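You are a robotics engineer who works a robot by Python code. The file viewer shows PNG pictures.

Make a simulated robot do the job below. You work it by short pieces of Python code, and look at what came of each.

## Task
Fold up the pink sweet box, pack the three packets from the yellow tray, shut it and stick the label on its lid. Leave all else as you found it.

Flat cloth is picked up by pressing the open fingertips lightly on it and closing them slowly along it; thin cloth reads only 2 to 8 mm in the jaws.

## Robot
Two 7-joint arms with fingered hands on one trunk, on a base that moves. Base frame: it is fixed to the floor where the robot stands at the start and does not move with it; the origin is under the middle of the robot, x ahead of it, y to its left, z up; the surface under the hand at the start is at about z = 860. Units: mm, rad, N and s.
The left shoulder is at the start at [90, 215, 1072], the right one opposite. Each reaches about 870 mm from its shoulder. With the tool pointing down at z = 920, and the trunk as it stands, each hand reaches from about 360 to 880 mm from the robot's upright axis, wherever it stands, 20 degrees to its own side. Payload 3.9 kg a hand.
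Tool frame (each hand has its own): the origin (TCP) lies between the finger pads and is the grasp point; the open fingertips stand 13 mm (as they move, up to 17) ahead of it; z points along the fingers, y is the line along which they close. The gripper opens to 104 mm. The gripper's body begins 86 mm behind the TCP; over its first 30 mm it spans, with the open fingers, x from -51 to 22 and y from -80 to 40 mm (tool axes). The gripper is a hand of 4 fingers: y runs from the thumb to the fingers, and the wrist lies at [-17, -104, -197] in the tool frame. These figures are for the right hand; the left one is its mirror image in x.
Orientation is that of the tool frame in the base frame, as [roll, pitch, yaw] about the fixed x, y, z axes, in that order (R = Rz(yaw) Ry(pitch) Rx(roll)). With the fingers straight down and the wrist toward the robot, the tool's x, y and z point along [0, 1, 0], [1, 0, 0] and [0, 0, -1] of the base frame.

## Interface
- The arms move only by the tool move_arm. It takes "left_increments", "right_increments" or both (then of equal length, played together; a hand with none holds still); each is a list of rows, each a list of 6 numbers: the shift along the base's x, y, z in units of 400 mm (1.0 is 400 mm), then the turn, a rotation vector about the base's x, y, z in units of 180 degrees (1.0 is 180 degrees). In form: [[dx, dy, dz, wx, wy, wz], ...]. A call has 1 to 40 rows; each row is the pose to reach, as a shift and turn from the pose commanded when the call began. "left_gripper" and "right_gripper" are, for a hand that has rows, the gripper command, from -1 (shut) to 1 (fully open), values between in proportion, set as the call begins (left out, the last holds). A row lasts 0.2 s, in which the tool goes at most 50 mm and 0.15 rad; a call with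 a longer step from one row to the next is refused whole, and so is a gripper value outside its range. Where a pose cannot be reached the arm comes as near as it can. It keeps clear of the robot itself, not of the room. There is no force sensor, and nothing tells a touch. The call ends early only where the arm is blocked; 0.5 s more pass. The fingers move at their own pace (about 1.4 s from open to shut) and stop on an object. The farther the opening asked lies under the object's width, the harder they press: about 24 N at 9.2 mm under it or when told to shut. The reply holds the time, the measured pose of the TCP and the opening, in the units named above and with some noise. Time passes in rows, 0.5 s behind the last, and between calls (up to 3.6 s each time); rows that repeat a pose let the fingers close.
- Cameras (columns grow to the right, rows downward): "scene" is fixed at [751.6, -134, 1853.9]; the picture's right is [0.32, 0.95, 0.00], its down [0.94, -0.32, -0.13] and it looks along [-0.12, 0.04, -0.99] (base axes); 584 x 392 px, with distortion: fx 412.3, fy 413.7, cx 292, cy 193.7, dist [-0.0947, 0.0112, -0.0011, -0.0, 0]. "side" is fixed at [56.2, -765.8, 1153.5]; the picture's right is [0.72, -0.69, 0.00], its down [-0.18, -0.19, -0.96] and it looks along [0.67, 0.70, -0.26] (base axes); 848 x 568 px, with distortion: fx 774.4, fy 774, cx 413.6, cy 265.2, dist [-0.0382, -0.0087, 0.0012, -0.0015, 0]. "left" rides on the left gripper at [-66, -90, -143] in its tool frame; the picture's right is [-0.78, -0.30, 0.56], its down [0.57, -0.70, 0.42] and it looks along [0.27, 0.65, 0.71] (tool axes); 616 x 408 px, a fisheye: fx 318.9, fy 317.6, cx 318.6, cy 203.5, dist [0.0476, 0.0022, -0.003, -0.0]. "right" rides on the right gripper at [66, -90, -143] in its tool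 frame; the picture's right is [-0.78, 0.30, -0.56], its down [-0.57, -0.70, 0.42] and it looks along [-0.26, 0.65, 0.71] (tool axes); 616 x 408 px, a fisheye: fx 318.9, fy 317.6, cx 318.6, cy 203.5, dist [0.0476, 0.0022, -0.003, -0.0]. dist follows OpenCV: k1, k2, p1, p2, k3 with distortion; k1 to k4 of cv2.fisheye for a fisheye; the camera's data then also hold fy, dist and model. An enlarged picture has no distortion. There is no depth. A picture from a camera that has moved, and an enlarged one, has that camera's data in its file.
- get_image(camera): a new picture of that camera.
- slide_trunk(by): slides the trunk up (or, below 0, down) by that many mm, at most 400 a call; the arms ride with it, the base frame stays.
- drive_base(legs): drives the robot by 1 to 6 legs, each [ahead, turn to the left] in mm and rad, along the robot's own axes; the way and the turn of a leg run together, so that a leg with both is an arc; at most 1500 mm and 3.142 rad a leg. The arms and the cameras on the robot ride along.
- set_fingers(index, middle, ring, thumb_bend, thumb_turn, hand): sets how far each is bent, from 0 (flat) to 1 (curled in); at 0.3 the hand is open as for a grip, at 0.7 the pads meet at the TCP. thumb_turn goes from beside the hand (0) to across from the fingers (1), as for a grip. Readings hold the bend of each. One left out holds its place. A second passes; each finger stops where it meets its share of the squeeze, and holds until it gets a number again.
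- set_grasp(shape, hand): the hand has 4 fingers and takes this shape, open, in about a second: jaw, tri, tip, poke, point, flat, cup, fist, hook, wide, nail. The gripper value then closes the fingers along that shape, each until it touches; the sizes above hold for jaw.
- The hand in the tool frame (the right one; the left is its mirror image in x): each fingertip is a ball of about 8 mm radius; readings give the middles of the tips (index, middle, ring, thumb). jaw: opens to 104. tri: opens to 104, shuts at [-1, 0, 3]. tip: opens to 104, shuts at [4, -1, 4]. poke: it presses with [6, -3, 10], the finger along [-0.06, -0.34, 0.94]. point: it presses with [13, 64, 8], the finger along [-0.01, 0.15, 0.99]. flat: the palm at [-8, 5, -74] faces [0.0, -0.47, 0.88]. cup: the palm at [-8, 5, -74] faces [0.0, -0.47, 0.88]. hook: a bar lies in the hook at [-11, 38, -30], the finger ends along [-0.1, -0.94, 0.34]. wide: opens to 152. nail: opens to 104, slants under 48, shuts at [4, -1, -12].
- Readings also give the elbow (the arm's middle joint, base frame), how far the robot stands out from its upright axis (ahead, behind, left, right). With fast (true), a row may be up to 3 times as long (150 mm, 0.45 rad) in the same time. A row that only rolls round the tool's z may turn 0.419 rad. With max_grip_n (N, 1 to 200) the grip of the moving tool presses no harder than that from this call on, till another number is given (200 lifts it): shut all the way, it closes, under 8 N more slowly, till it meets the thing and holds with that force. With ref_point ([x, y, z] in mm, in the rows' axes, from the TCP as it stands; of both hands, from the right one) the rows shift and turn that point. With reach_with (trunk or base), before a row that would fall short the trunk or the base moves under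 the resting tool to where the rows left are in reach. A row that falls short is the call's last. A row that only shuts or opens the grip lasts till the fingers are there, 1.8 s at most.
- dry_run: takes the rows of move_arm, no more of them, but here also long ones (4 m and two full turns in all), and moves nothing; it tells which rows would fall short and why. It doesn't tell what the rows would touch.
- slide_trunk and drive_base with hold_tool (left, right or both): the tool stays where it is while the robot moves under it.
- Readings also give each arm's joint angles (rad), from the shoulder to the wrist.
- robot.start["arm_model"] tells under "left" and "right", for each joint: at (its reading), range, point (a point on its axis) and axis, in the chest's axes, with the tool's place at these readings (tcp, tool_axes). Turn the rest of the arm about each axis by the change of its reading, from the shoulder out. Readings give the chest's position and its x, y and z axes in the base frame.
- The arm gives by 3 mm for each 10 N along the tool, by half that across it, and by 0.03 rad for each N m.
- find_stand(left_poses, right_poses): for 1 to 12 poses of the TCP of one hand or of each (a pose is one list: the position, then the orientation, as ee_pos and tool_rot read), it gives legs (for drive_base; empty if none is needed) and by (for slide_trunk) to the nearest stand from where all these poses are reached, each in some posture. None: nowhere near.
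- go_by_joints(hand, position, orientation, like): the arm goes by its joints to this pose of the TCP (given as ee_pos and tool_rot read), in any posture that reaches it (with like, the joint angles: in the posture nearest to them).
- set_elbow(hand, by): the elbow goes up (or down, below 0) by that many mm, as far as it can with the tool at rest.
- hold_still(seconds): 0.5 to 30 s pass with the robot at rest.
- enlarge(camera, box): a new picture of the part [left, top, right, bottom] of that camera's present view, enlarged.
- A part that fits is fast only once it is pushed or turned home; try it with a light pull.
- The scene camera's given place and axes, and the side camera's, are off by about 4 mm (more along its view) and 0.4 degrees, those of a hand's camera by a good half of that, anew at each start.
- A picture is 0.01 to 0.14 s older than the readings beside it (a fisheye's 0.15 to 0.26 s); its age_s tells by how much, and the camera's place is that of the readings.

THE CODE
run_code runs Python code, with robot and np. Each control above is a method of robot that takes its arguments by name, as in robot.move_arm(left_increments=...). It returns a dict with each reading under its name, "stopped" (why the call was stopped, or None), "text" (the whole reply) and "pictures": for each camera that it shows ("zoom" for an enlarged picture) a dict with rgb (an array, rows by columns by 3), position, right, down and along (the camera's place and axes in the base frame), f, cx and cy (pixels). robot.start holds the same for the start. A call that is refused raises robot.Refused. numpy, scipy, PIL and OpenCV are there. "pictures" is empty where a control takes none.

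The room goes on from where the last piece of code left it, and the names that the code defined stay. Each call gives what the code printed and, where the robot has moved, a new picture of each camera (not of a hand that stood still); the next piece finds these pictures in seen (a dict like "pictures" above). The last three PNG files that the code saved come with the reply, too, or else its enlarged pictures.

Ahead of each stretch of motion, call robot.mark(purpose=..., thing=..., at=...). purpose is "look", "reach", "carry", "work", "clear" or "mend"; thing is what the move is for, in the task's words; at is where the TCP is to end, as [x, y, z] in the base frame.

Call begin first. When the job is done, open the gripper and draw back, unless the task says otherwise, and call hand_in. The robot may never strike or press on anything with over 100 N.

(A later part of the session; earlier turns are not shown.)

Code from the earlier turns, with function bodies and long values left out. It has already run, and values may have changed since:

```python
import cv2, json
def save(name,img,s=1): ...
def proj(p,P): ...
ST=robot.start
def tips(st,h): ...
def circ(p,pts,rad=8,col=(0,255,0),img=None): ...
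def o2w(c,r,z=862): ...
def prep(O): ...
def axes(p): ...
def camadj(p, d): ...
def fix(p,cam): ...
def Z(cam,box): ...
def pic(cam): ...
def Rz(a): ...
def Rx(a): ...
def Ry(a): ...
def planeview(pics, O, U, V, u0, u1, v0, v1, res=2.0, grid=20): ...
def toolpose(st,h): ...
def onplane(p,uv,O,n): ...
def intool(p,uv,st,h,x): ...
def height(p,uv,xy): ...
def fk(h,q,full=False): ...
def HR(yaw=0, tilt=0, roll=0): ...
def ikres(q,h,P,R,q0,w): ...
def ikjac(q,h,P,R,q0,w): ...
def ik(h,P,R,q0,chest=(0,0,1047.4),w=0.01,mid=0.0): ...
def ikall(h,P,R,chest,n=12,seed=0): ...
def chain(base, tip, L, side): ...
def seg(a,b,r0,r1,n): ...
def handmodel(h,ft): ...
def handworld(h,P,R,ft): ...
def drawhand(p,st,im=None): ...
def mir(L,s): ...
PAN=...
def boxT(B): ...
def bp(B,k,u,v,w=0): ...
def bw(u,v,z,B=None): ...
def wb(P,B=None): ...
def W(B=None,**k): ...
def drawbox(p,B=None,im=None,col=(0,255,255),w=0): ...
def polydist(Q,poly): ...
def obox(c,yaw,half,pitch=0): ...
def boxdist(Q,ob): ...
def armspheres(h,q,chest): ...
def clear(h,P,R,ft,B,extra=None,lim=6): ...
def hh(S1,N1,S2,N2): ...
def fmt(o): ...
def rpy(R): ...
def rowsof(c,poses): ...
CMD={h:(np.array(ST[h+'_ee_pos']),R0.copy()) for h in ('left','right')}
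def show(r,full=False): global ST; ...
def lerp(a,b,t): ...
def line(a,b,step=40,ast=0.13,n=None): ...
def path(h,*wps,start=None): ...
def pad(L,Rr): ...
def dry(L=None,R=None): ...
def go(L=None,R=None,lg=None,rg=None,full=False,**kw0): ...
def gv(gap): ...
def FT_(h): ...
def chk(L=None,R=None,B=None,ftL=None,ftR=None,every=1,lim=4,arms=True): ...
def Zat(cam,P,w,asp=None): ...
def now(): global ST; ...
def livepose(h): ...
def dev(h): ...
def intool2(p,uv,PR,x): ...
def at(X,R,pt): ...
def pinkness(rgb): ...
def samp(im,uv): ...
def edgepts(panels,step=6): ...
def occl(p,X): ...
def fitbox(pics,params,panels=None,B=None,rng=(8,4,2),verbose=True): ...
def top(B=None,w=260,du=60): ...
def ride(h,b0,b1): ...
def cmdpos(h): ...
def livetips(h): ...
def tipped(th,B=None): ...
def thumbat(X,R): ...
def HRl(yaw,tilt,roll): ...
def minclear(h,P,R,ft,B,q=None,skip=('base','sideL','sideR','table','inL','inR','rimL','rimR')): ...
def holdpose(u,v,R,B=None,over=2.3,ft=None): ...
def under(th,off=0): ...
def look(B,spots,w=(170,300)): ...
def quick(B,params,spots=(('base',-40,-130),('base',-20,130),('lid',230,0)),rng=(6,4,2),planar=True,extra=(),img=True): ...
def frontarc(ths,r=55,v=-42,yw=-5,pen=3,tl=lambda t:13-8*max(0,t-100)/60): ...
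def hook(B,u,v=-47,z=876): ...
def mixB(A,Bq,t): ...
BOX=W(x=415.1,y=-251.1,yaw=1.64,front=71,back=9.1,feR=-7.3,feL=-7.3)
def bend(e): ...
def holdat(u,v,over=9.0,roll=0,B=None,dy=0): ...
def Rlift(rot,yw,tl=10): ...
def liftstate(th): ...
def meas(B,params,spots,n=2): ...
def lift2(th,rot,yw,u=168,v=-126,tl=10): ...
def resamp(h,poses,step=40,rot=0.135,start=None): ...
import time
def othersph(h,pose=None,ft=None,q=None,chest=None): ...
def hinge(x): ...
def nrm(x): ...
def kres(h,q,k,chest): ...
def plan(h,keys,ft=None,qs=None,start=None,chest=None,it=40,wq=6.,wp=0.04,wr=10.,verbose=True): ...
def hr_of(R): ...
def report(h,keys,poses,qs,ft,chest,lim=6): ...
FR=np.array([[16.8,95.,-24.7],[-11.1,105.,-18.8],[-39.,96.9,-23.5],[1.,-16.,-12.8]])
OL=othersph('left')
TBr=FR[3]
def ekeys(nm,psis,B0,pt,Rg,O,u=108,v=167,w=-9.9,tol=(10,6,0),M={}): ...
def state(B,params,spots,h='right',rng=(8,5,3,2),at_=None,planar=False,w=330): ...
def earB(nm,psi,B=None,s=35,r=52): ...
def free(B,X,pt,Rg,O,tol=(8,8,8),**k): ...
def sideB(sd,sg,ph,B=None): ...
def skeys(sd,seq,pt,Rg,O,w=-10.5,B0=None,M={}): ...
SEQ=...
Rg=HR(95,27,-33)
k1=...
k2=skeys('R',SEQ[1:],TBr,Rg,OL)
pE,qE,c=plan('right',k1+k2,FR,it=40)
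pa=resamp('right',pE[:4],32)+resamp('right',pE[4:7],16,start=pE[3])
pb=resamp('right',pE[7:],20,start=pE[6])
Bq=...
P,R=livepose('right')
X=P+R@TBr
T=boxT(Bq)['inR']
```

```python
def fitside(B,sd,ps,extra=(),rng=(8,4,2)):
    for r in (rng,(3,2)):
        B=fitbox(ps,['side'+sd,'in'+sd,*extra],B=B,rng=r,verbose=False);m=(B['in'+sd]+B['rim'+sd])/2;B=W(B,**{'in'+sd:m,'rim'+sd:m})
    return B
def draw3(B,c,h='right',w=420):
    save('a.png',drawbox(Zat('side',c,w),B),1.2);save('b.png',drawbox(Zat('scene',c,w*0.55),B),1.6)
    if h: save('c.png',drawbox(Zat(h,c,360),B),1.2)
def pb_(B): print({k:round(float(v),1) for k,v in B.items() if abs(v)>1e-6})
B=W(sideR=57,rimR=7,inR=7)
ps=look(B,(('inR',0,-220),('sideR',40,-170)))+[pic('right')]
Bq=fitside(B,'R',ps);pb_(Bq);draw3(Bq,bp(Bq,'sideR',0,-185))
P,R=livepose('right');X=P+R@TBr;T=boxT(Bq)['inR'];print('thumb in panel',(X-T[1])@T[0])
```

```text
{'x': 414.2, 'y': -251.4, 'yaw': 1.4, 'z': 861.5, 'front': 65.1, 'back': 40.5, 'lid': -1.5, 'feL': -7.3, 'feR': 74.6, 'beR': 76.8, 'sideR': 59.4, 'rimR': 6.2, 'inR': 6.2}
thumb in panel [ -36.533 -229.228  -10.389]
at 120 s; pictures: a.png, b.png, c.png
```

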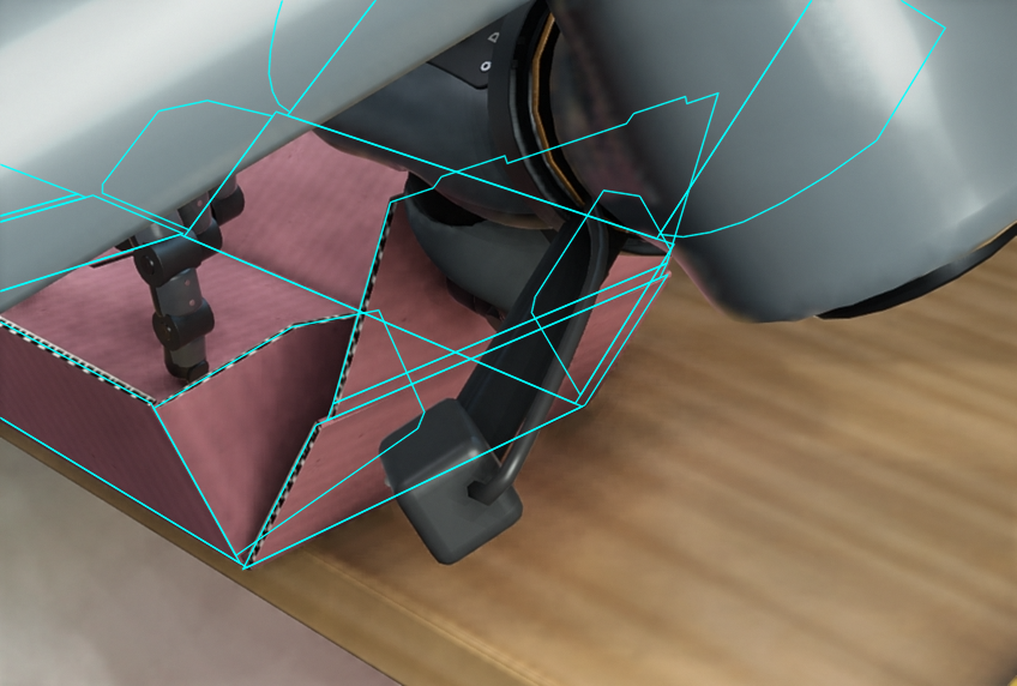

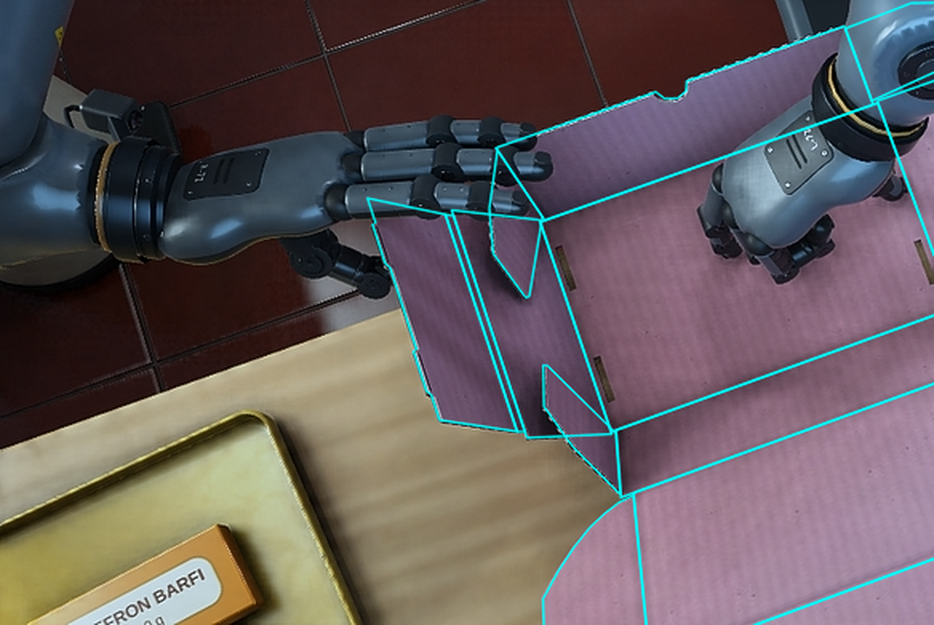

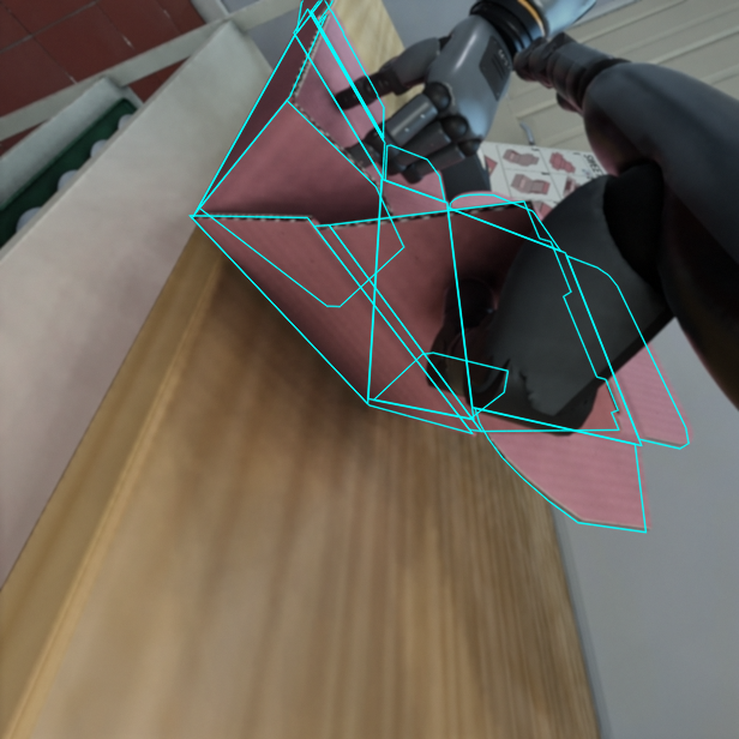

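```python
BOX.update({k:Bq[k] for k in('sideR','rimR','inR')})
SEQ=[(70,13,43,-36),(82,15,48,-35),(93,20,50,-34),(97,40,48,-34),(97,60,45,-34),(95,78,43,-34)]
keys=skeys('R',SEQ,TBr,Rg,OL,w=-10.8)
pE,qE,c=plan('right',keys,FR,it=40)
go(None,resamp('right',pE[:4],18))
B=sideB('R',98,36);ps=look(B,(('inR',0,-220),('sideR',40,-170)))+[pic('right')]
Bq=fitside(B,'R',ps,rng=(14,8,4,2));pb_(Bq);draw3(Bq,bp(Bq,'sideR',0,-185))
P,R=livepose('right');X=P+R@TBr;T=boxT(Bq)['inR'];print('thumb in panel',(X-T[1])@T[0])
```

```text
cost 7.0
0 70,13 [ 388. -390.  971.] [ 95.  26. -33.]  inR[ -36. -234.  -11.] | thumbtip/inR:1  q [-0.1  0.9  0.5  1.8  2.1 -1.5 -1.7]
1 82,15 [ 388. -364.  982.] [ 96.  26. -33.]  inR[ -35. -239.  -11.] | thumbtip/inR:1  q [-0.1  0.9  0.5  1.9  2.1 -1.5 -1.6]
2 93,20 [ 388. -335.  984.] [ 97.  26. -33.]  inR[ -34. -240.  -11.] | thumbtip/inR:1  q [-0.1  0.9  0.5  1.9  2.1 -1.4 -1.6]
3 97,40 [ 388. -311.  973.] [ 97.  27. -33.]  inR[ -34. -239.  -11.] | thumbtip/inR:1 thumb/inR:5  q [-0.1  0.9  0.4  2.   2.1 -1.4 -1.5]
4 97,60 [ 387. -300.  960.] [ 96.  27. -33.]  inR[ -34. -236.  -11.] | thumbtip/inR:1 thumb/inR:3  q [-0.1  0.8  0.4  2.   2.  -1.4 -1.6]
5 95,78 [ 387. -297.  948.] [ 96.  27. -33.]  inR[ -34. -235.  -11.] | thumb/inR:-1 thumbtip/inR:1 HH21 q [-0.1  0.8  0.4  2.   2.  -1.3 -1.6]
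t 121.2 stopped None chest [-87.6, 0.5, 1177.4]
  left [ 405.6 -206.3  873.4] dev [-0.2 -0.3  9.2] [-1.9 -0.1 -0.2] gap 94.0 q [ 1.5   0.4  -1.64  1.65  1.21 -0.56  0.29]
  right [ 386.5 -312.3  972.8] dev [-1.2 -1.6 -0.6] [-0.1  0.   0.2] gap 97.7 q [-0.13  0.85  0.42  1.98  2.06 -1.39 -1.56]
  TXT ["right joints allow a turn about the tool's z of: [1.222, -2.094]"]
{'x': 414.2, 'y': -251.4, 'yaw': 1.4, 'z': 861.5, 'front': 65.1, 'back': 40.5, 'lid': -1.5, 'feL': -7.3, 'feR': 101.8, 'beR': 101.8, 'sideR': 101.6, 'rimR': 17.2, 'inR': 17.2}
thumb in panel [ -36.383 -234.252  -14.704]
at 121 s; pictures: scene, right, side, a.png, b.png, c.png
```

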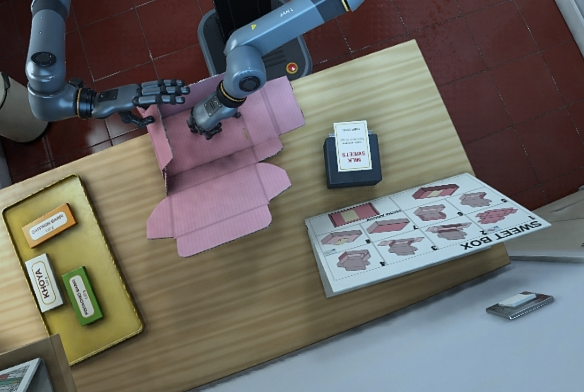

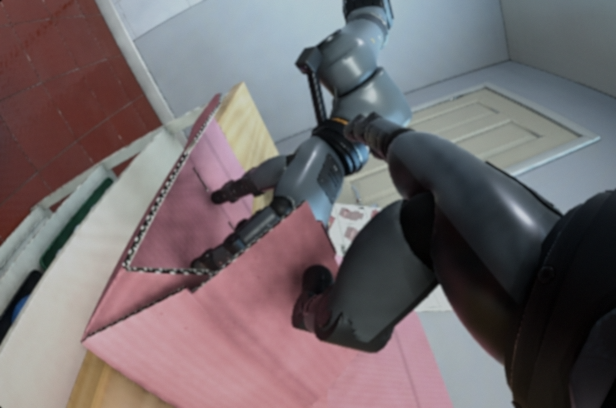

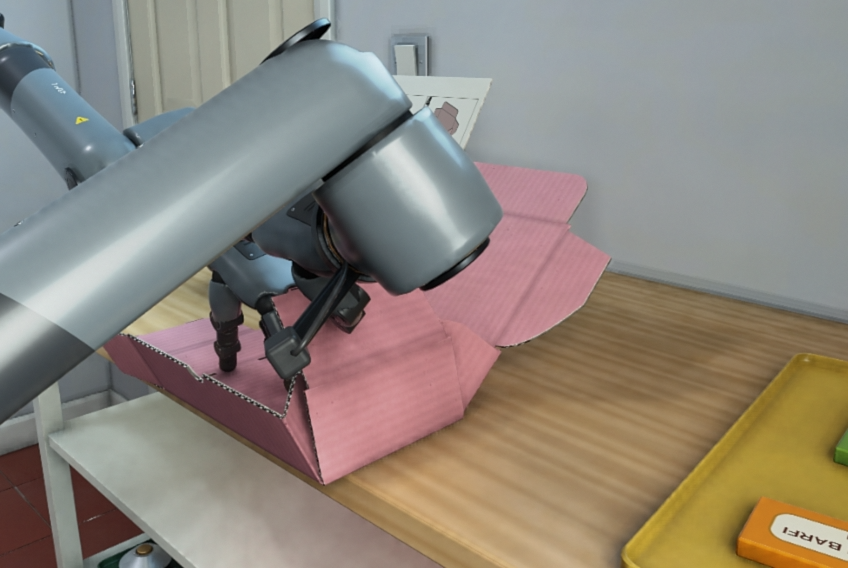

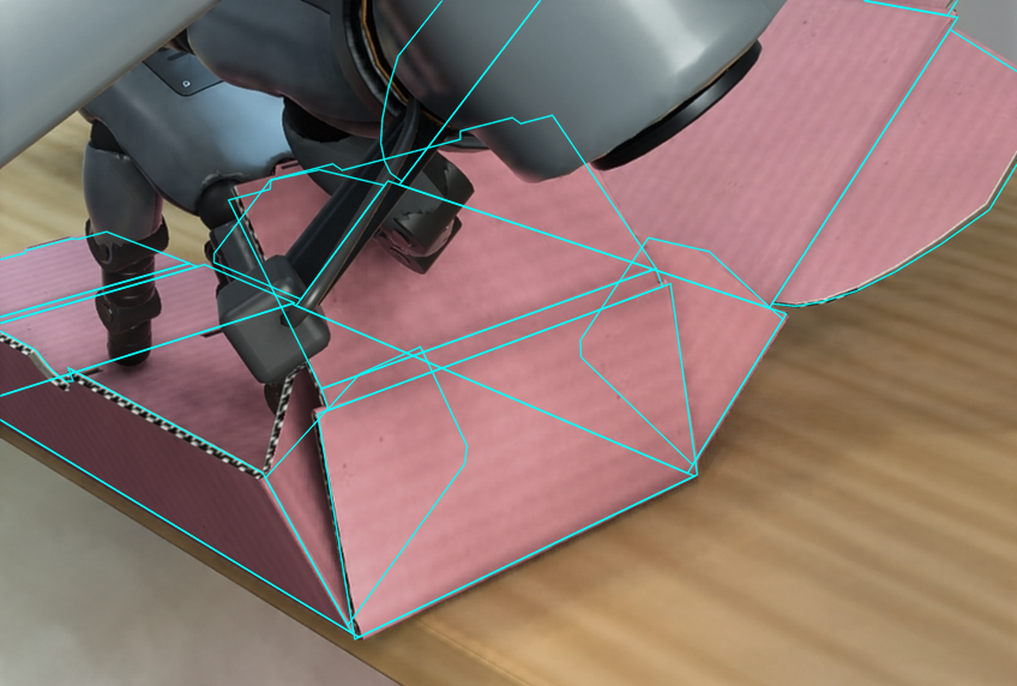

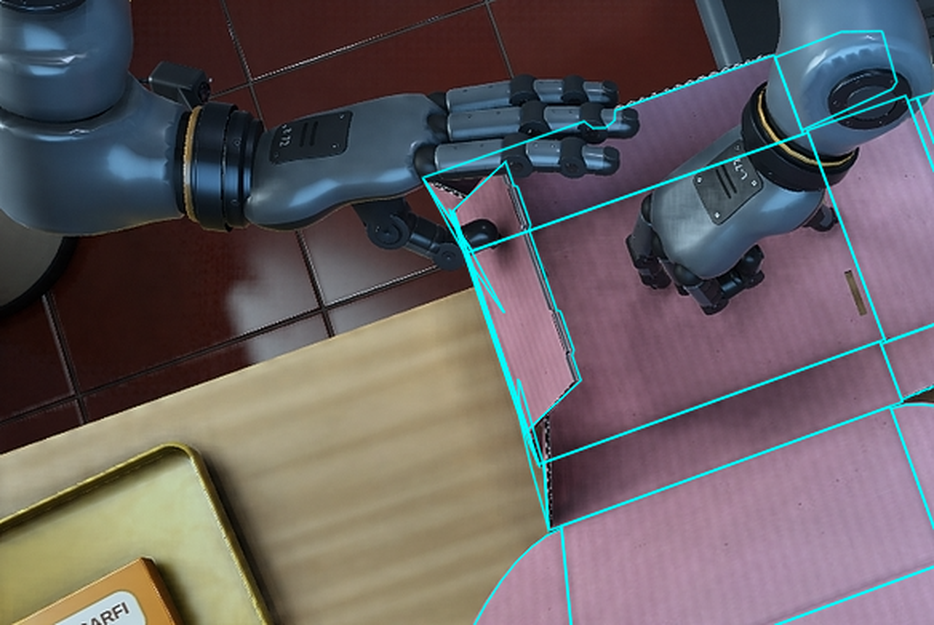

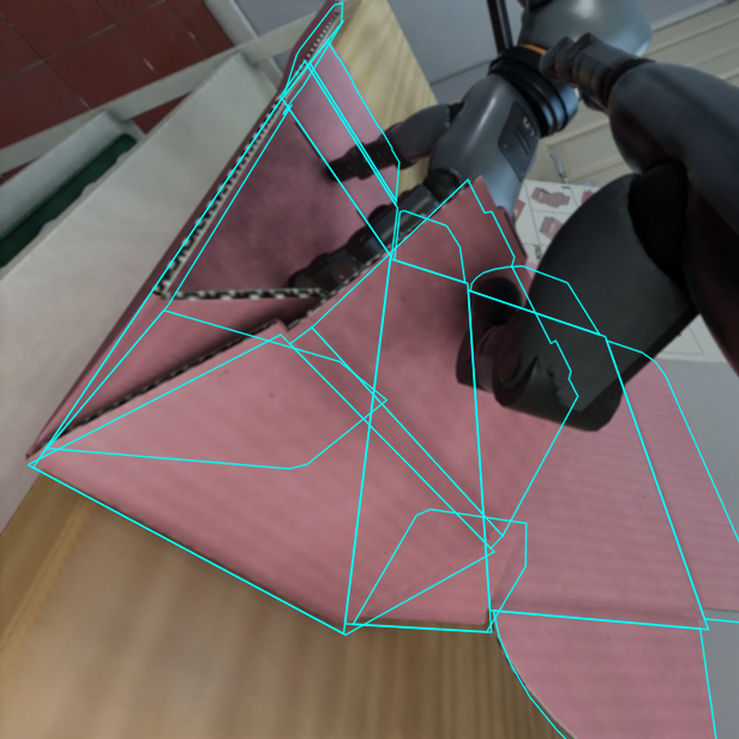

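```python
go(None,resamp('right',pE[4:],10))
B=W(sideR=103,rimR=28,inR=28,feR=128,beR=112,front=62);ps=look(B,(('inR',0,-220),('sideR',40,-170)))+[pic('right')]
Bq=fitside(B,'R',ps,extra=('front',),rng=(14,8,4,2));pb_(Bq);draw3(Bq,bp(Bq,'sideR',0,-185))
P,R=livepose('right');X=P+R@TBr;T=boxT(Bq)['inR'];print('thumb in panel',(X-T[1])@T[0],livetips('right')[3])
```

```text
t 122.3 stopped None chest [-87.8, 0.8, 1177.4]
  left [ 405.6 -206.   873.3] dev [-0.2 -0.   9.1] [-1.9 -0.1 -0.2] gap 94.4 q [ 1.5   0.4  -1.64  1.65  1.21 -0.56  0.29]
  right [ 385.8 -294.9  947.9] dev [-1.4  1.7 -0.6] [ 0.2 -0.4 -0. ] gap 95.7 q [-0.15  0.82  0.37  2.    2.01 -1.35 -1.58]
  TXT ["right joints allow a turn about the tool's z of: [3.142, -2.269]"]
{'x': 414.2, 'y': -251.4, 'yaw': 1.4, 'z': 861.5, 'front': 57.5, 'back': 40.5, 'lid': -1.5, 'feL': -7.3, 'feR': 128.0, 'beR': 112.0, 'sideR': 99.9, 'rimR': 39.3, 'inR': 39.3}
thumb in panel [ -35.813 -227.943  -16.394] [  0.229 -14.618 -14.851]
at 123 s; pictures: scene, right, side, a.png, b.png, c.png
```

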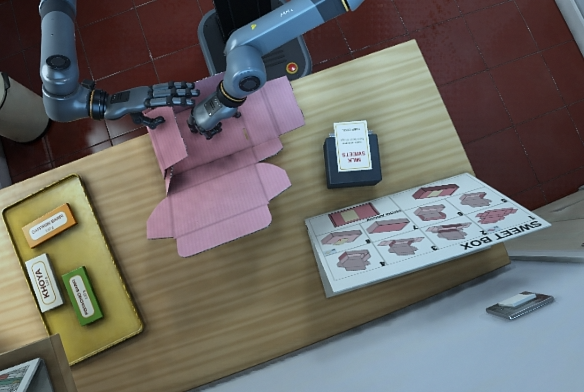

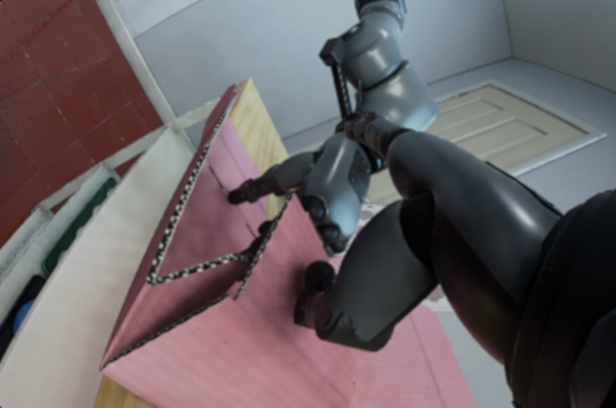

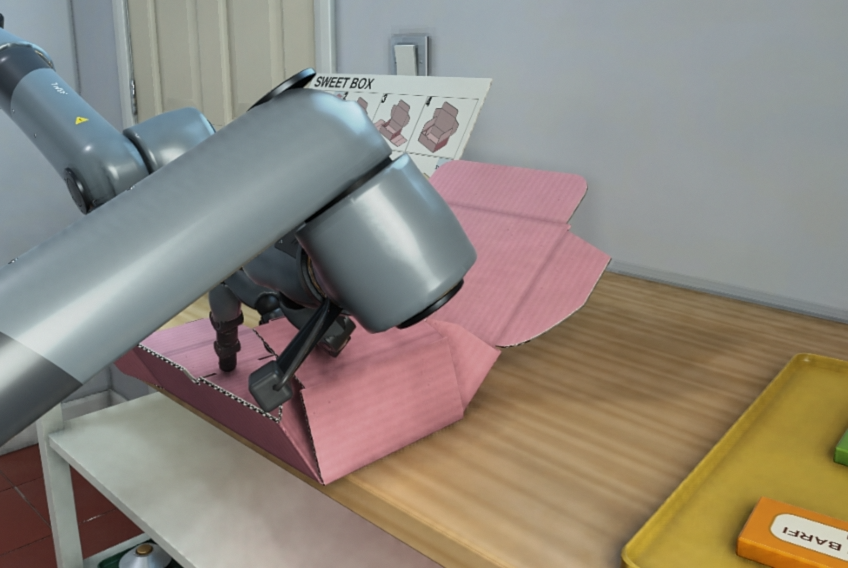

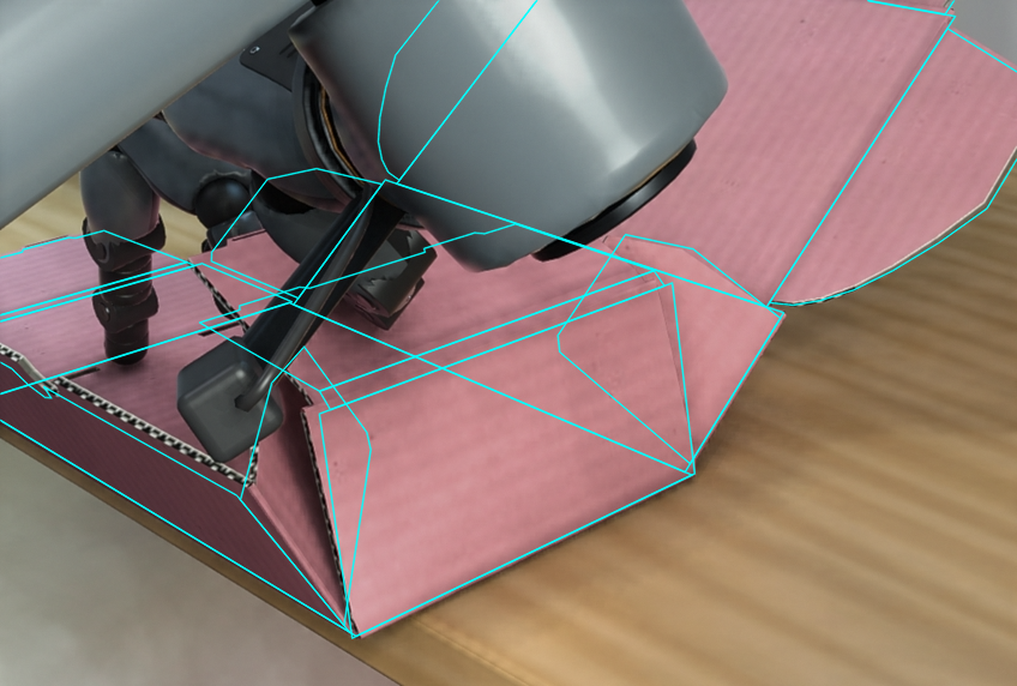

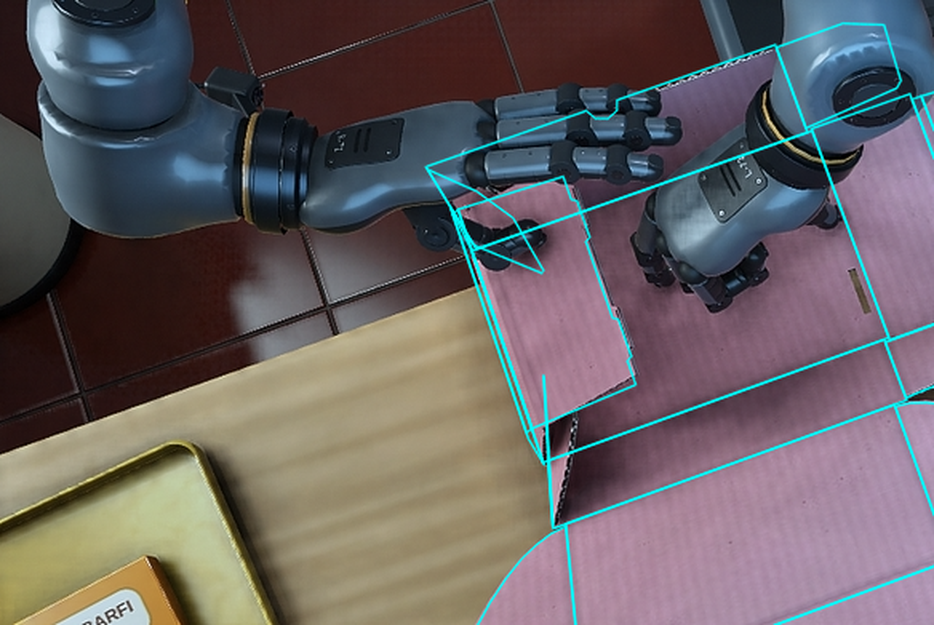

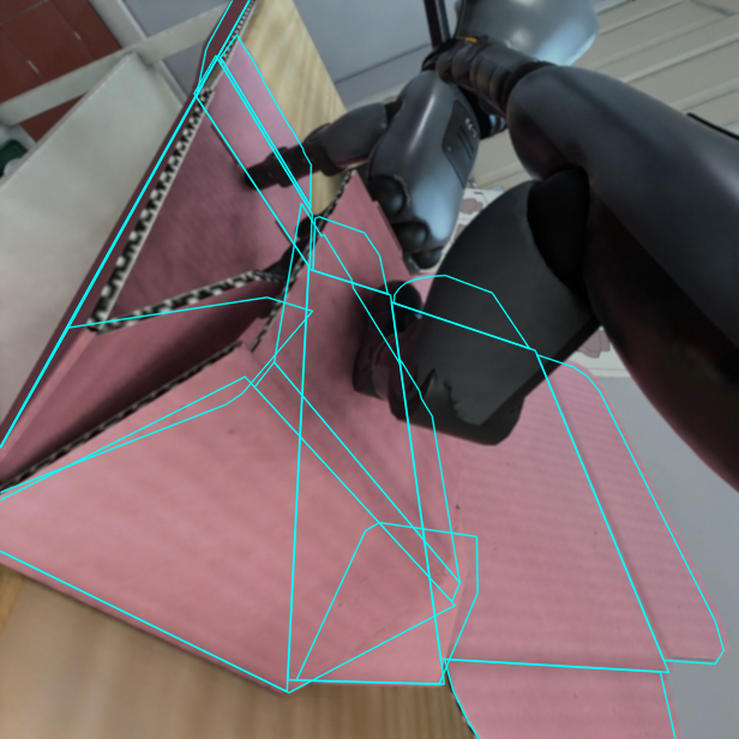

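```python
def setp(B,**k):
    B=dict(B)
    for a,b in k.items():
        if a.startswith('phi'): B['rim'+a[3]]=B['in'+a[3]]=b/2
        else: B[a]=b
    return B
def getp(B,a): return B['rim'+a[3]]+B['in'+a[3]] if a.startswith('phi') else B.get(a,0.)
def inpoly(Q,poly):
    A=np.array(poly,float);Bq=np.roll(A,-1,0);E=Bq-A;y=Q[:,1:2];x=Q[:,0:1]
    return (((A[:,1]>y)!=(Bq[:,1]>y))&(x<A[:,0]+(y-A[:,1])*E[:,0]/np.where(E[:,1]==0,1e-9,E[:,1]))).sum(1)%2==1
HINGES={(k,tuple(v[1]),tuple(v[2])) for k,v in PAN.items() if v[0]}
def cutpts(panels,step=5):
    out=[]
    for k,q,d in edgepts(panels,step):
        h=False
        for kk,(par,o,a,poly) in PAN.items():
            if par and k in (kk,par):
                off=(q-np.array(o))@np.array([-a[1],a[0]])
                if abs(off)<0.3 and polydist(np.array([[*q,0.]]),PAN[kk if k==par else par][3])[0]<0.5: h=True
        out.append((k,q,d,h))
    return out
def gfit(B,pics,grid,panels=None,verbose=True):
    """grid: list of dicts {param:(half range, step)}; each dict is searched jointly"""
    import itertools
    E=cutpts(panels or list(PAN));ks=np.array([e[0] for e in E]);Q=np.array([[*e[1],0] for e in E]);Dq=np.array([[*e[2],0] for e in E]);wt=np.array([0.5 if e[3] else 1 for e in E])
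    ms={k:ks==k for k in set(ks)};G=[]
    for p in pics:
        pk,br=pinkness(p['rgb']);lb=np.log(p['rgb'].astype(np.float32).mean(2)+20)
        G.append((cv2.GaussianBlur(pk.astype(np.float32),(0,0),1.2),cv2.GaussianBlur(lb,(0,0),1.2)))
    def pts(B):
        T=boxT(B);X=np.zeros_like(Q);D=X.copy();Nn=X.copy()
        for k,m in ms.items(): X[m]=Q[m]@T[k][0].T+T[k][1];D[m]=Dq[m]@T[k][0].T;Nn[m]=T[k][0][:,2]
        return T,X,D,Nn
    def vis(p,T,X):
        ok=~occl(p,X)&(((X-p['position'])@p['along'])>5)
        for k,(R,t) in T.items():
            a=(p['position']-t)@R;b=(X-t)@R;c=(a[2]*b[:,2]<0)&(np.abs(b[:,2])>2.5)&(ks!=k)&ok
            if c.any():
                f=(a[2]/(a[2]-b[c,2]))[:,None];ok[np.where(c)[0][inpoly(a+(b[c]-a)*f,PAN[k][3])]]=False
        return ok
    def score(B,V,wd):
        T,X,D,Nn=pts(B);s=0
        for p,(g1,g2),ok in zip(pics,G,V):
            Xs=(X+Nn*np.sign(((p['position']-X)*Nn).sum(1))[:,None]*1.5)[ok]
            if not len(Xs): continue
            uv=proj(p,Xs);t=proj(p,Xs+D[ok])-uv;t/=np.linalg.norm(t,axis=1,keepdims=True)+1e-9;n=np.c_[-t[:,1],t[:,0]]
            sc=np.linalg.norm(proj(p,Xs[:1]+p['right'])-uv[:1])*wd;n=n*max(sc,1.2)
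            e=np.minimum(np.abs(samp(g1,(uv+n)[:,None])-samp(g1,(uv-n)[:,None]))/0.08,1)+np.minimum(np.abs(samp(g2,(uv+n)[:,None])-samp(g2,(uv-n)[:,None]))/0.3,1)*0.7
            s+=(np.nan_to_num(e[:,0])*wt[ok]).sum()
        return s
    for wd,fr in ((1.3,1),(0.6,None),(0.4,None)):
        for g in grid:
            T,X,_,_=pts(B);V=[vis(p,T,X) for p in pics]
            ax=[getp(B,a)+(np.arange(-h,h+1e-6,st) if fr else np.linspace(-1,1,7)*st*(1 if wd>.5 else .4)) for a,(h,st) in g.items()]
            best=max(((score(setp(B,**dict(zip(g,x))),V,wd),x) for x in itertools.product(*ax)),key=lambda t:t[0]);B=setp(B,**dict(zip(g,map(float,best[1]))))
    if verbose: print('gfit',{a:round(getp(B,a),1) for g in grid for a in g},round(best[0]))
    return B
t0=time.time()
B=W(sideR=103,rimR=29,inR=29,feR=128,beR=122,front=62)
Bq=gfit(B,ps,[{'sideR':(8,2),'phiR':(21,3)},{'front':(8,1),'feR':(20,4)},{'back':(4,1),'beR':(24,4)}]);print(time.time()-t0)
draw3(Bq,bp(Bq,'sideR',0,-185))
P,R=livepose('right');X=P+R@TBr;T=boxT(Bq)['inR'];print('thumb in panel',(X-T[1])@T[0])
```

```text
gfit {'sideR': 103.7, 'phiR': 66.0, 'front': 59.8, 'feR': 140.8, 'back': 41.0, 'beR': 108.1} 623
3.248300313949585
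thumb in panel [ -35.813 -225.965  -12.089]
at 123 s; pictures: a.png, b.png, c.png
```

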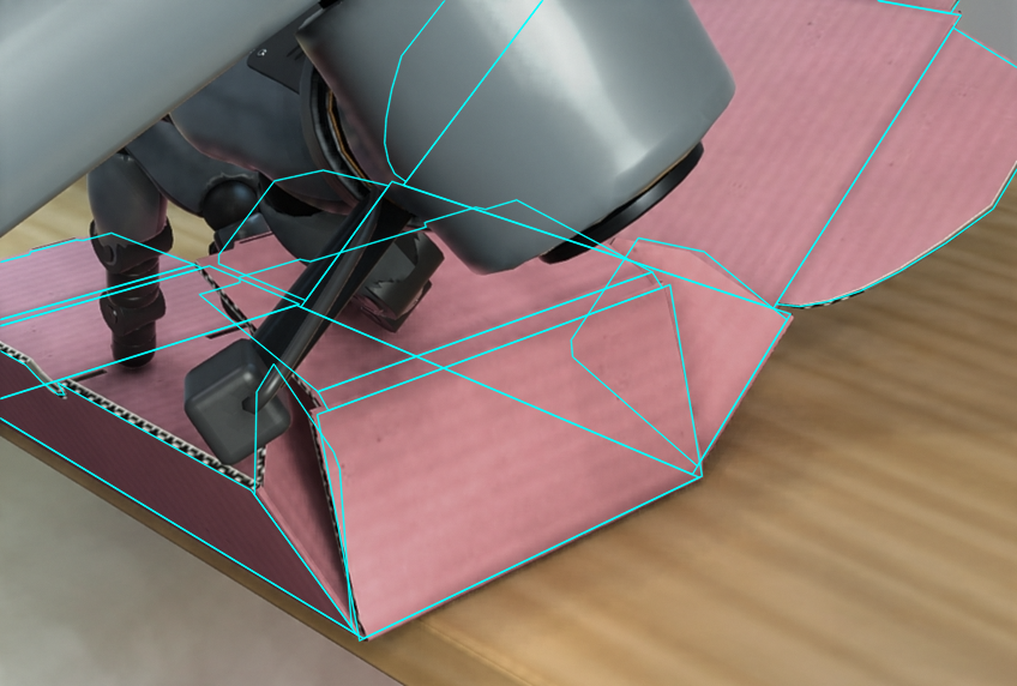

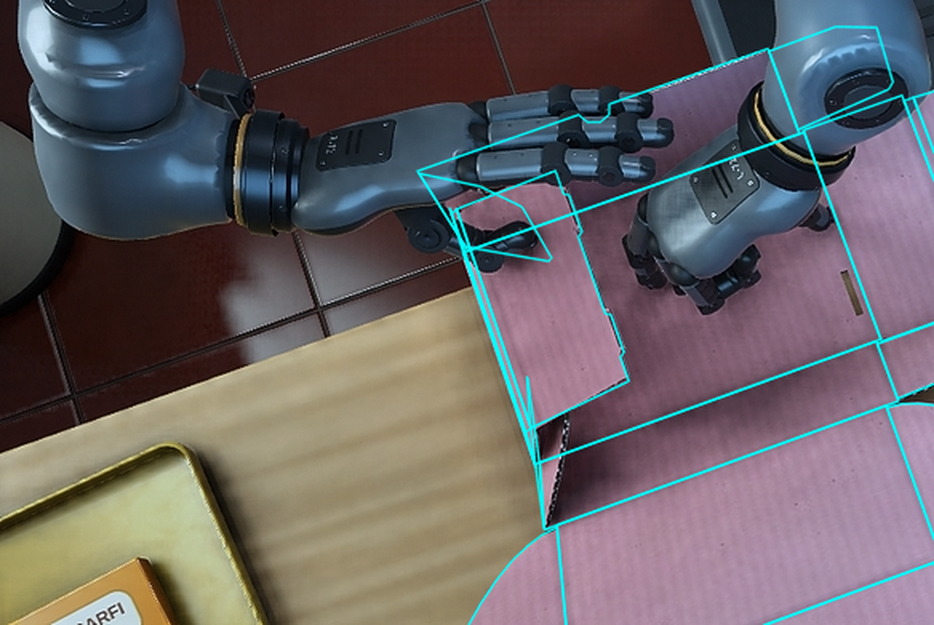

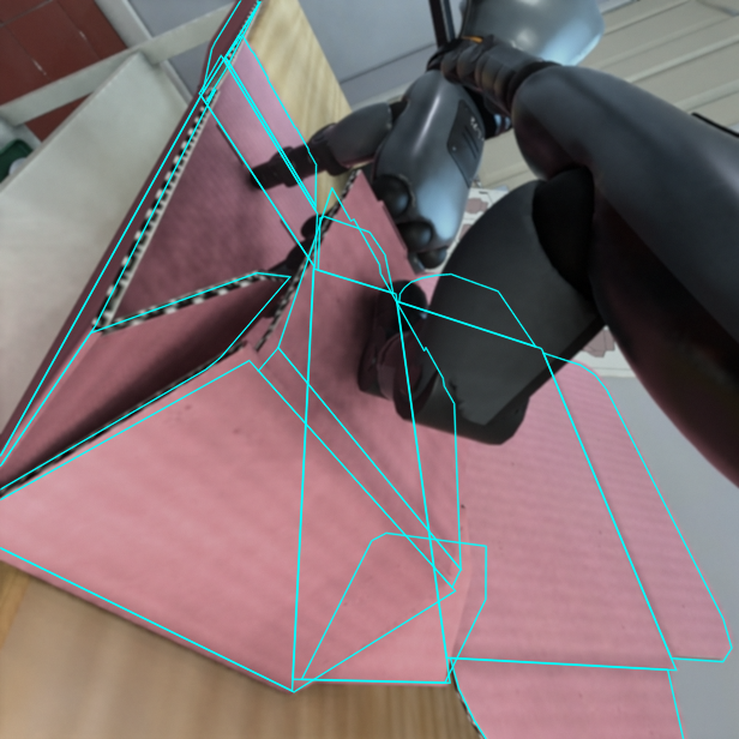

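```python
print(ST['right_bend'],ST['left_bend'],ST['right_shape'],ST['left_shape'])
BR=W(sideR=50,rimR=9,inR=9,front=61,feR=76,beR=76,back=41)   # expected after release
FLs=FR*np.array([-1,1,1]);TBl=FLs[3]
J4=np.array([[10.5,46.,7.],[-10.7,47.,8.],[-34.,46.,4.],[0,-47.,5.5]])   # jaw at about 0.4
def rhold(u,v,over=6.,yw=90,ro=0,tl=0,B=None):
    B=B or BOX;R=HR(B['yaw']+yw,tl,ro);return at(bw(u,v,870.8-over,B),R,(J4[1]+J4[3])/2)
PHR=rhold(-8,-42,0,85,-4)
chk([CMD['left']],[PHR],B=BR,ftR=J4,lim=14)
OR=othersph('right',PHR,J4)
qL=np.array(ST['left_joint angles'])
res={}
for nm,psis in (('beL',(0,25,50,75,100,130,153)),('feL',(-7,20,50,80,110,135,153))):
  for yw,tl,ro in ((-95,30,35),(-70,30,30),(-60,25,10),(-80,45,30),(-50,35,25)):
    Rg=HR(yw,tl,ro);keys=ekeys(nm,psis,W(BR,beL=0 if nm=='beL' else 76),TBl,Rg,OR,u=110,v=166,w=-11,tol=(8,6,0))
    p,q,c=plan('left',keys,FLs,start=False,it=30,verbose=False);res[nm,yw]=(p,q,c,keys);print(nm,yw,tl,ro,round(c,1),hr_of(p[0][1]),hr_of(p[-1][1]))
  kb=min([k for k in res if k[0]==nm],key=lambda k:res[k][2]);p,q,c,keys=res[kb];print(kb);report('left',keys,p,q,FLs,ST['chest position'])
```

```text
[0.0, 0.0, 0.0, 0.5, 1.0] [0.39, 0.93, 0.95, 0.3, 0.98] fingers fingers
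0  |L indextip/base:-8 indextip/table:-7 thumbtip/base:-7 index/base:-5 thumbtip/table:-4 index/table:-2 thumb/base:-0 thumbtip/sideL:1 thumb/table:3 thumb/sideL:5 |R indextip/base:-1 middletip/base:-1 thumbtip/base:0 indextip/table:2 middletip/table:2 thumbtip/table:3 index/base:4 middle/base:5 ringtip/base:5 thumb/base:6 index/table:7 middle/table:8 ringtip/table:8 thumb/table:9 ring/base:10 ring/table:13 | HH (-15, 'index', 'index')
q end [ 1.51  0.37 -1.65  1.62  1.22 -0.58  0.28] [ 0.17  0.97 -0.07  1.92  1.58 -1.5  -1.07]
beL -95 30 35 9.8 [-94.  28.  38.] [-92.  33.  32.]
beL -70 30 30 12.1 [-87.  35.  41.] [-81.  31.  37.]
beL -60 25 10 14.4 [-84.  34.  29.] [-71.  26.  19.]
beL -80 45 30 12.8 [-84.  38.  36.] [-81.  44.  31.]
beL -50 35 25 14.3 [-88.  32.  40.] [-75.  30.  38.]
('beL', -95)
0 beL0 [529. -96. 879.] [-94.  28.  38.]  beL[114. 172. -11.] | thumb/beL:-1 thumbtip/beL:1 thumb/table:6  q [ 0.9  0.7 -1.3  1.6  0.7 -0.1 -0.2]
1 beL25 [ 510. -103.  894.] [-95.  29.  36.]  beL[110. 165. -11.] | thumbtip/beL:1 thumb/beL:3  q [ 0.9  0.7 -1.3  1.7  0.7 -0.1 -0.2]
2 beL50 [ 496. -114.  909.] [-95.  30.  35.]  beL[110. 165. -11.] | thumbtip/beL:1 thumb/beL:6  q [ 0.9  0.7 -1.2  1.8  0.7 -0.1 -0.2]
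3 beL75 [ 487. -132.  920.] [-95.  31.  34.]  beL[110. 165. -11.] | thumbtip/beL:1  q [ 0.9  0.7 -1.2  1.8  0.7 -0.2 -0.2]
4 beL100 [ 485. -154.  925.] [-94.  32.  33.]  beL[110. 165. -11.] | thumbtip/beL:1  q [ 0.9  0.6 -1.2  1.8  0.7 -0.2 -0.1]
5 beL130 [ 491. -181.  920.] [-94.  32.  32.]  beL[110. 165. -11.] | thumbtip/beL:1 thumb/beL:6 HH18 q [ 0.9  0.5 -1.2  1.7  0.7 -0.2 -0.1]
6 beL153 [ 502. -196.  910.] [-92.  33.  32.]  beL[111. 165. -11.] | thumbtip/beL:1 thumb/beL:3 HH18 q [ 0.9  0.4 -1.2  1.6  0.7 -0.2 -0.1]
feL -95 30 35 8.1 [-93.  31.  32.] [-97.  32.  35.]
feL -70 30 30 9.0 [-80.  29.  32.] [-90.  35.  36.]
feL -60 25 10 10.2 [-72.  29.  17.] [-83.  40.  23.]
feL -80 45 30 7.8 [-86.  39.  30.] [-89.  41.  32.]
feL -50 35 25 36.0 [-48.  34.  21.] [-63.  39.   2.]
('feL', -80)
0 feL-7 [ 312. -108.  886.] [-86.  39.  30.]  feL[-110.  166.  -11.] | thumbtip/feL:1 thumb/feL:2  q [ 1.3  0.8 -2.   2.  -1.2 -0.7  2. ]
1 feL20 [ 334. -106.  898.] [-86.  39.  31.]  feL[-110.  165.  -11.] | thumbtip/feL:1 thumb/feL:5  q [ 1.3  0.9 -1.9  2.  -1.2 -0.7  2.1]
2 feL50 [ 357. -117.  910.] [-86.  39.  32.]  feL[-110.  165.  -11.] | thumbtip/feL:1  q [ 1.3  0.8 -1.9  2.  -1.1 -0.6  2.1]
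3 feL80 [ 371. -138.  919.] [-87.  39.  33.]  feL[-110.  165.  -11.] | thumbtip/feL:1  q [ 1.3  0.8 -1.9  1.9 -1.1 -0.6  2.1]
4 feL110 [ 374. -165.  921.] [-88.  40.  33.]  feL[-110.  165.  -11.] | thumbtip/feL:1 thumb/feL:6  q [ 1.3  0.7 -1.9  1.8 -1.1 -0.6  2.1]
5 feL135 [ 366. -187.  918.] [-88.  41.  32.]  feL[-110.  165.  -11.] | thumbtip/feL:1 thumb/feL:3 HH26 q [ 1.3  0.6 -1.9  1.8 -1.1 -0.6  2.1]
6 feL153 [ 356. -200.  912.] [-89.  41.  32.]  feL[-110.  165.  -11.] | thumb/feL:0 thumbtip/feL:1 thumb/front:5 HH22 q [ 1.3  0.6 -1.9  1.8 -1.1 -0.6  2.1]
at 123 s; pictures: none, as the robot has not moved
```

```python
R_=CMD['right'][1]
pr=resamp('right',[at(bw(-35,-97,978),R_,TBr),at(bw(-35,-126,995),HR(94,24,-29),TBr),at(bw(-33,-134,1017),HR(92,20,-24),TBr)],18)
chk(None,pr,B=[W(sideR=s,rimR=f/2,inR=f/2,feR=100,beR=100) for s,f in ((103,45),(99,36),(90,28),(80,24),(50,18),(50,18))][-len(pr):],lim=3)
robot.mark(purpose='clear',thing='right side wall of the pink sweet box',at=[float(x) for x in pr[-1][0].round(0)])
go(None,pr)
B=BR;ps=look(B,(('inR',0,-220),('sideR',40,-170),('lid',230,0)))+[pic('right')]
Bq=gfit(B,ps,[{'sideR':(14,2),'phiR':(18,3)},{'front':(8,1),'feR':(20,4)},{'back':(4,1),'beR':(24,4)}])
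draw3(Bq,bp(Bq,'sideR',0,-165))
```

```text
0  |L indextip/base:-8 indextip/table:-7 thumbtip/base:-7 index/base:-5 thumbtip/table:-4 index/table:-2 thumb/base:-0 thumbtip/sideL:1 thumb/table:3 |R  
1  |L indextip/base:-8 indextip/table:-7 thumbtip/base:-7 index/base:-5 thumbtip/table:-4 index/table:-2 thumb/base:-0 thumbtip/sideL:1 thumb/table:3 |R  
2  |L indextip/base:-8 indextip/table:-7 thumbtip/base:-7 index/base:-5 thumbtip/table:-4 index/table:-2 thumb/base:-0 thumbtip/sideL:1 thumb/table:3 |R thumbtip/inR:1 
3  |L indextip/base:-8 indextip/table:-7 thumbtip/base:-7 index/base:-5 thumbtip/table:-4 index/table:-2 thumb/base:-0 thumbtip/sideL:1 thumb/table:3 |R thumbtip/inR:-8 thumb/inR:-2 
4  |L indextip/base:-8 indextip/table:-7 thumbtip/base:-7 index/base:-5 thumbtip/table:-4 index/table:-2 thumb/base:-0 thumbtip/sideL:1 thumb/table:3 |R  
5  |L indextip/base:-8 indextip/table:-7 thumbtip/base:-7 index/base:-5 thumbtip/table:-4 index/table:-2 thumb/base:-0 thumbtip/sideL:1 thumb/table:3 |R  
q end [ 1.51  0.37 -1.65  1.62  1.22 -0.58  0.28] [-0.04  1.04  0.46  1.87  2.08 -1.52 -1.41]
t 124.4 stopped None chest [-87.4, 0.9, 1177.0]
  left [ 405.6 -206.1  873.3] dev [-0.2 -0.1  9.1] [-1.9  0.1 -0.2] gap 94.4 q [ 1.5   0.4  -1.64  1.65  1.21 -0.56  0.29]
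  right [ 390.3 -366.4 1011.2] dev [ 0.5  0.6 -0.7] [-0.5  0.  -0.2] gap 97.6 q [-0.04  1.04  0.46  1.87  2.08 -1.52 -1.41]
  TXT ["right joints allow a turn about the tool's z of: [3.665, -2.094]"]
gfit {'sideR': 53.9, 'phiR': 17.8, 'front': 56.9, 'feR': 76.0, 'back': 41.1, 'beR': 76.8} 1109
at 125 s; pictures: scene, right, side, a.png, b.png, c.png
```

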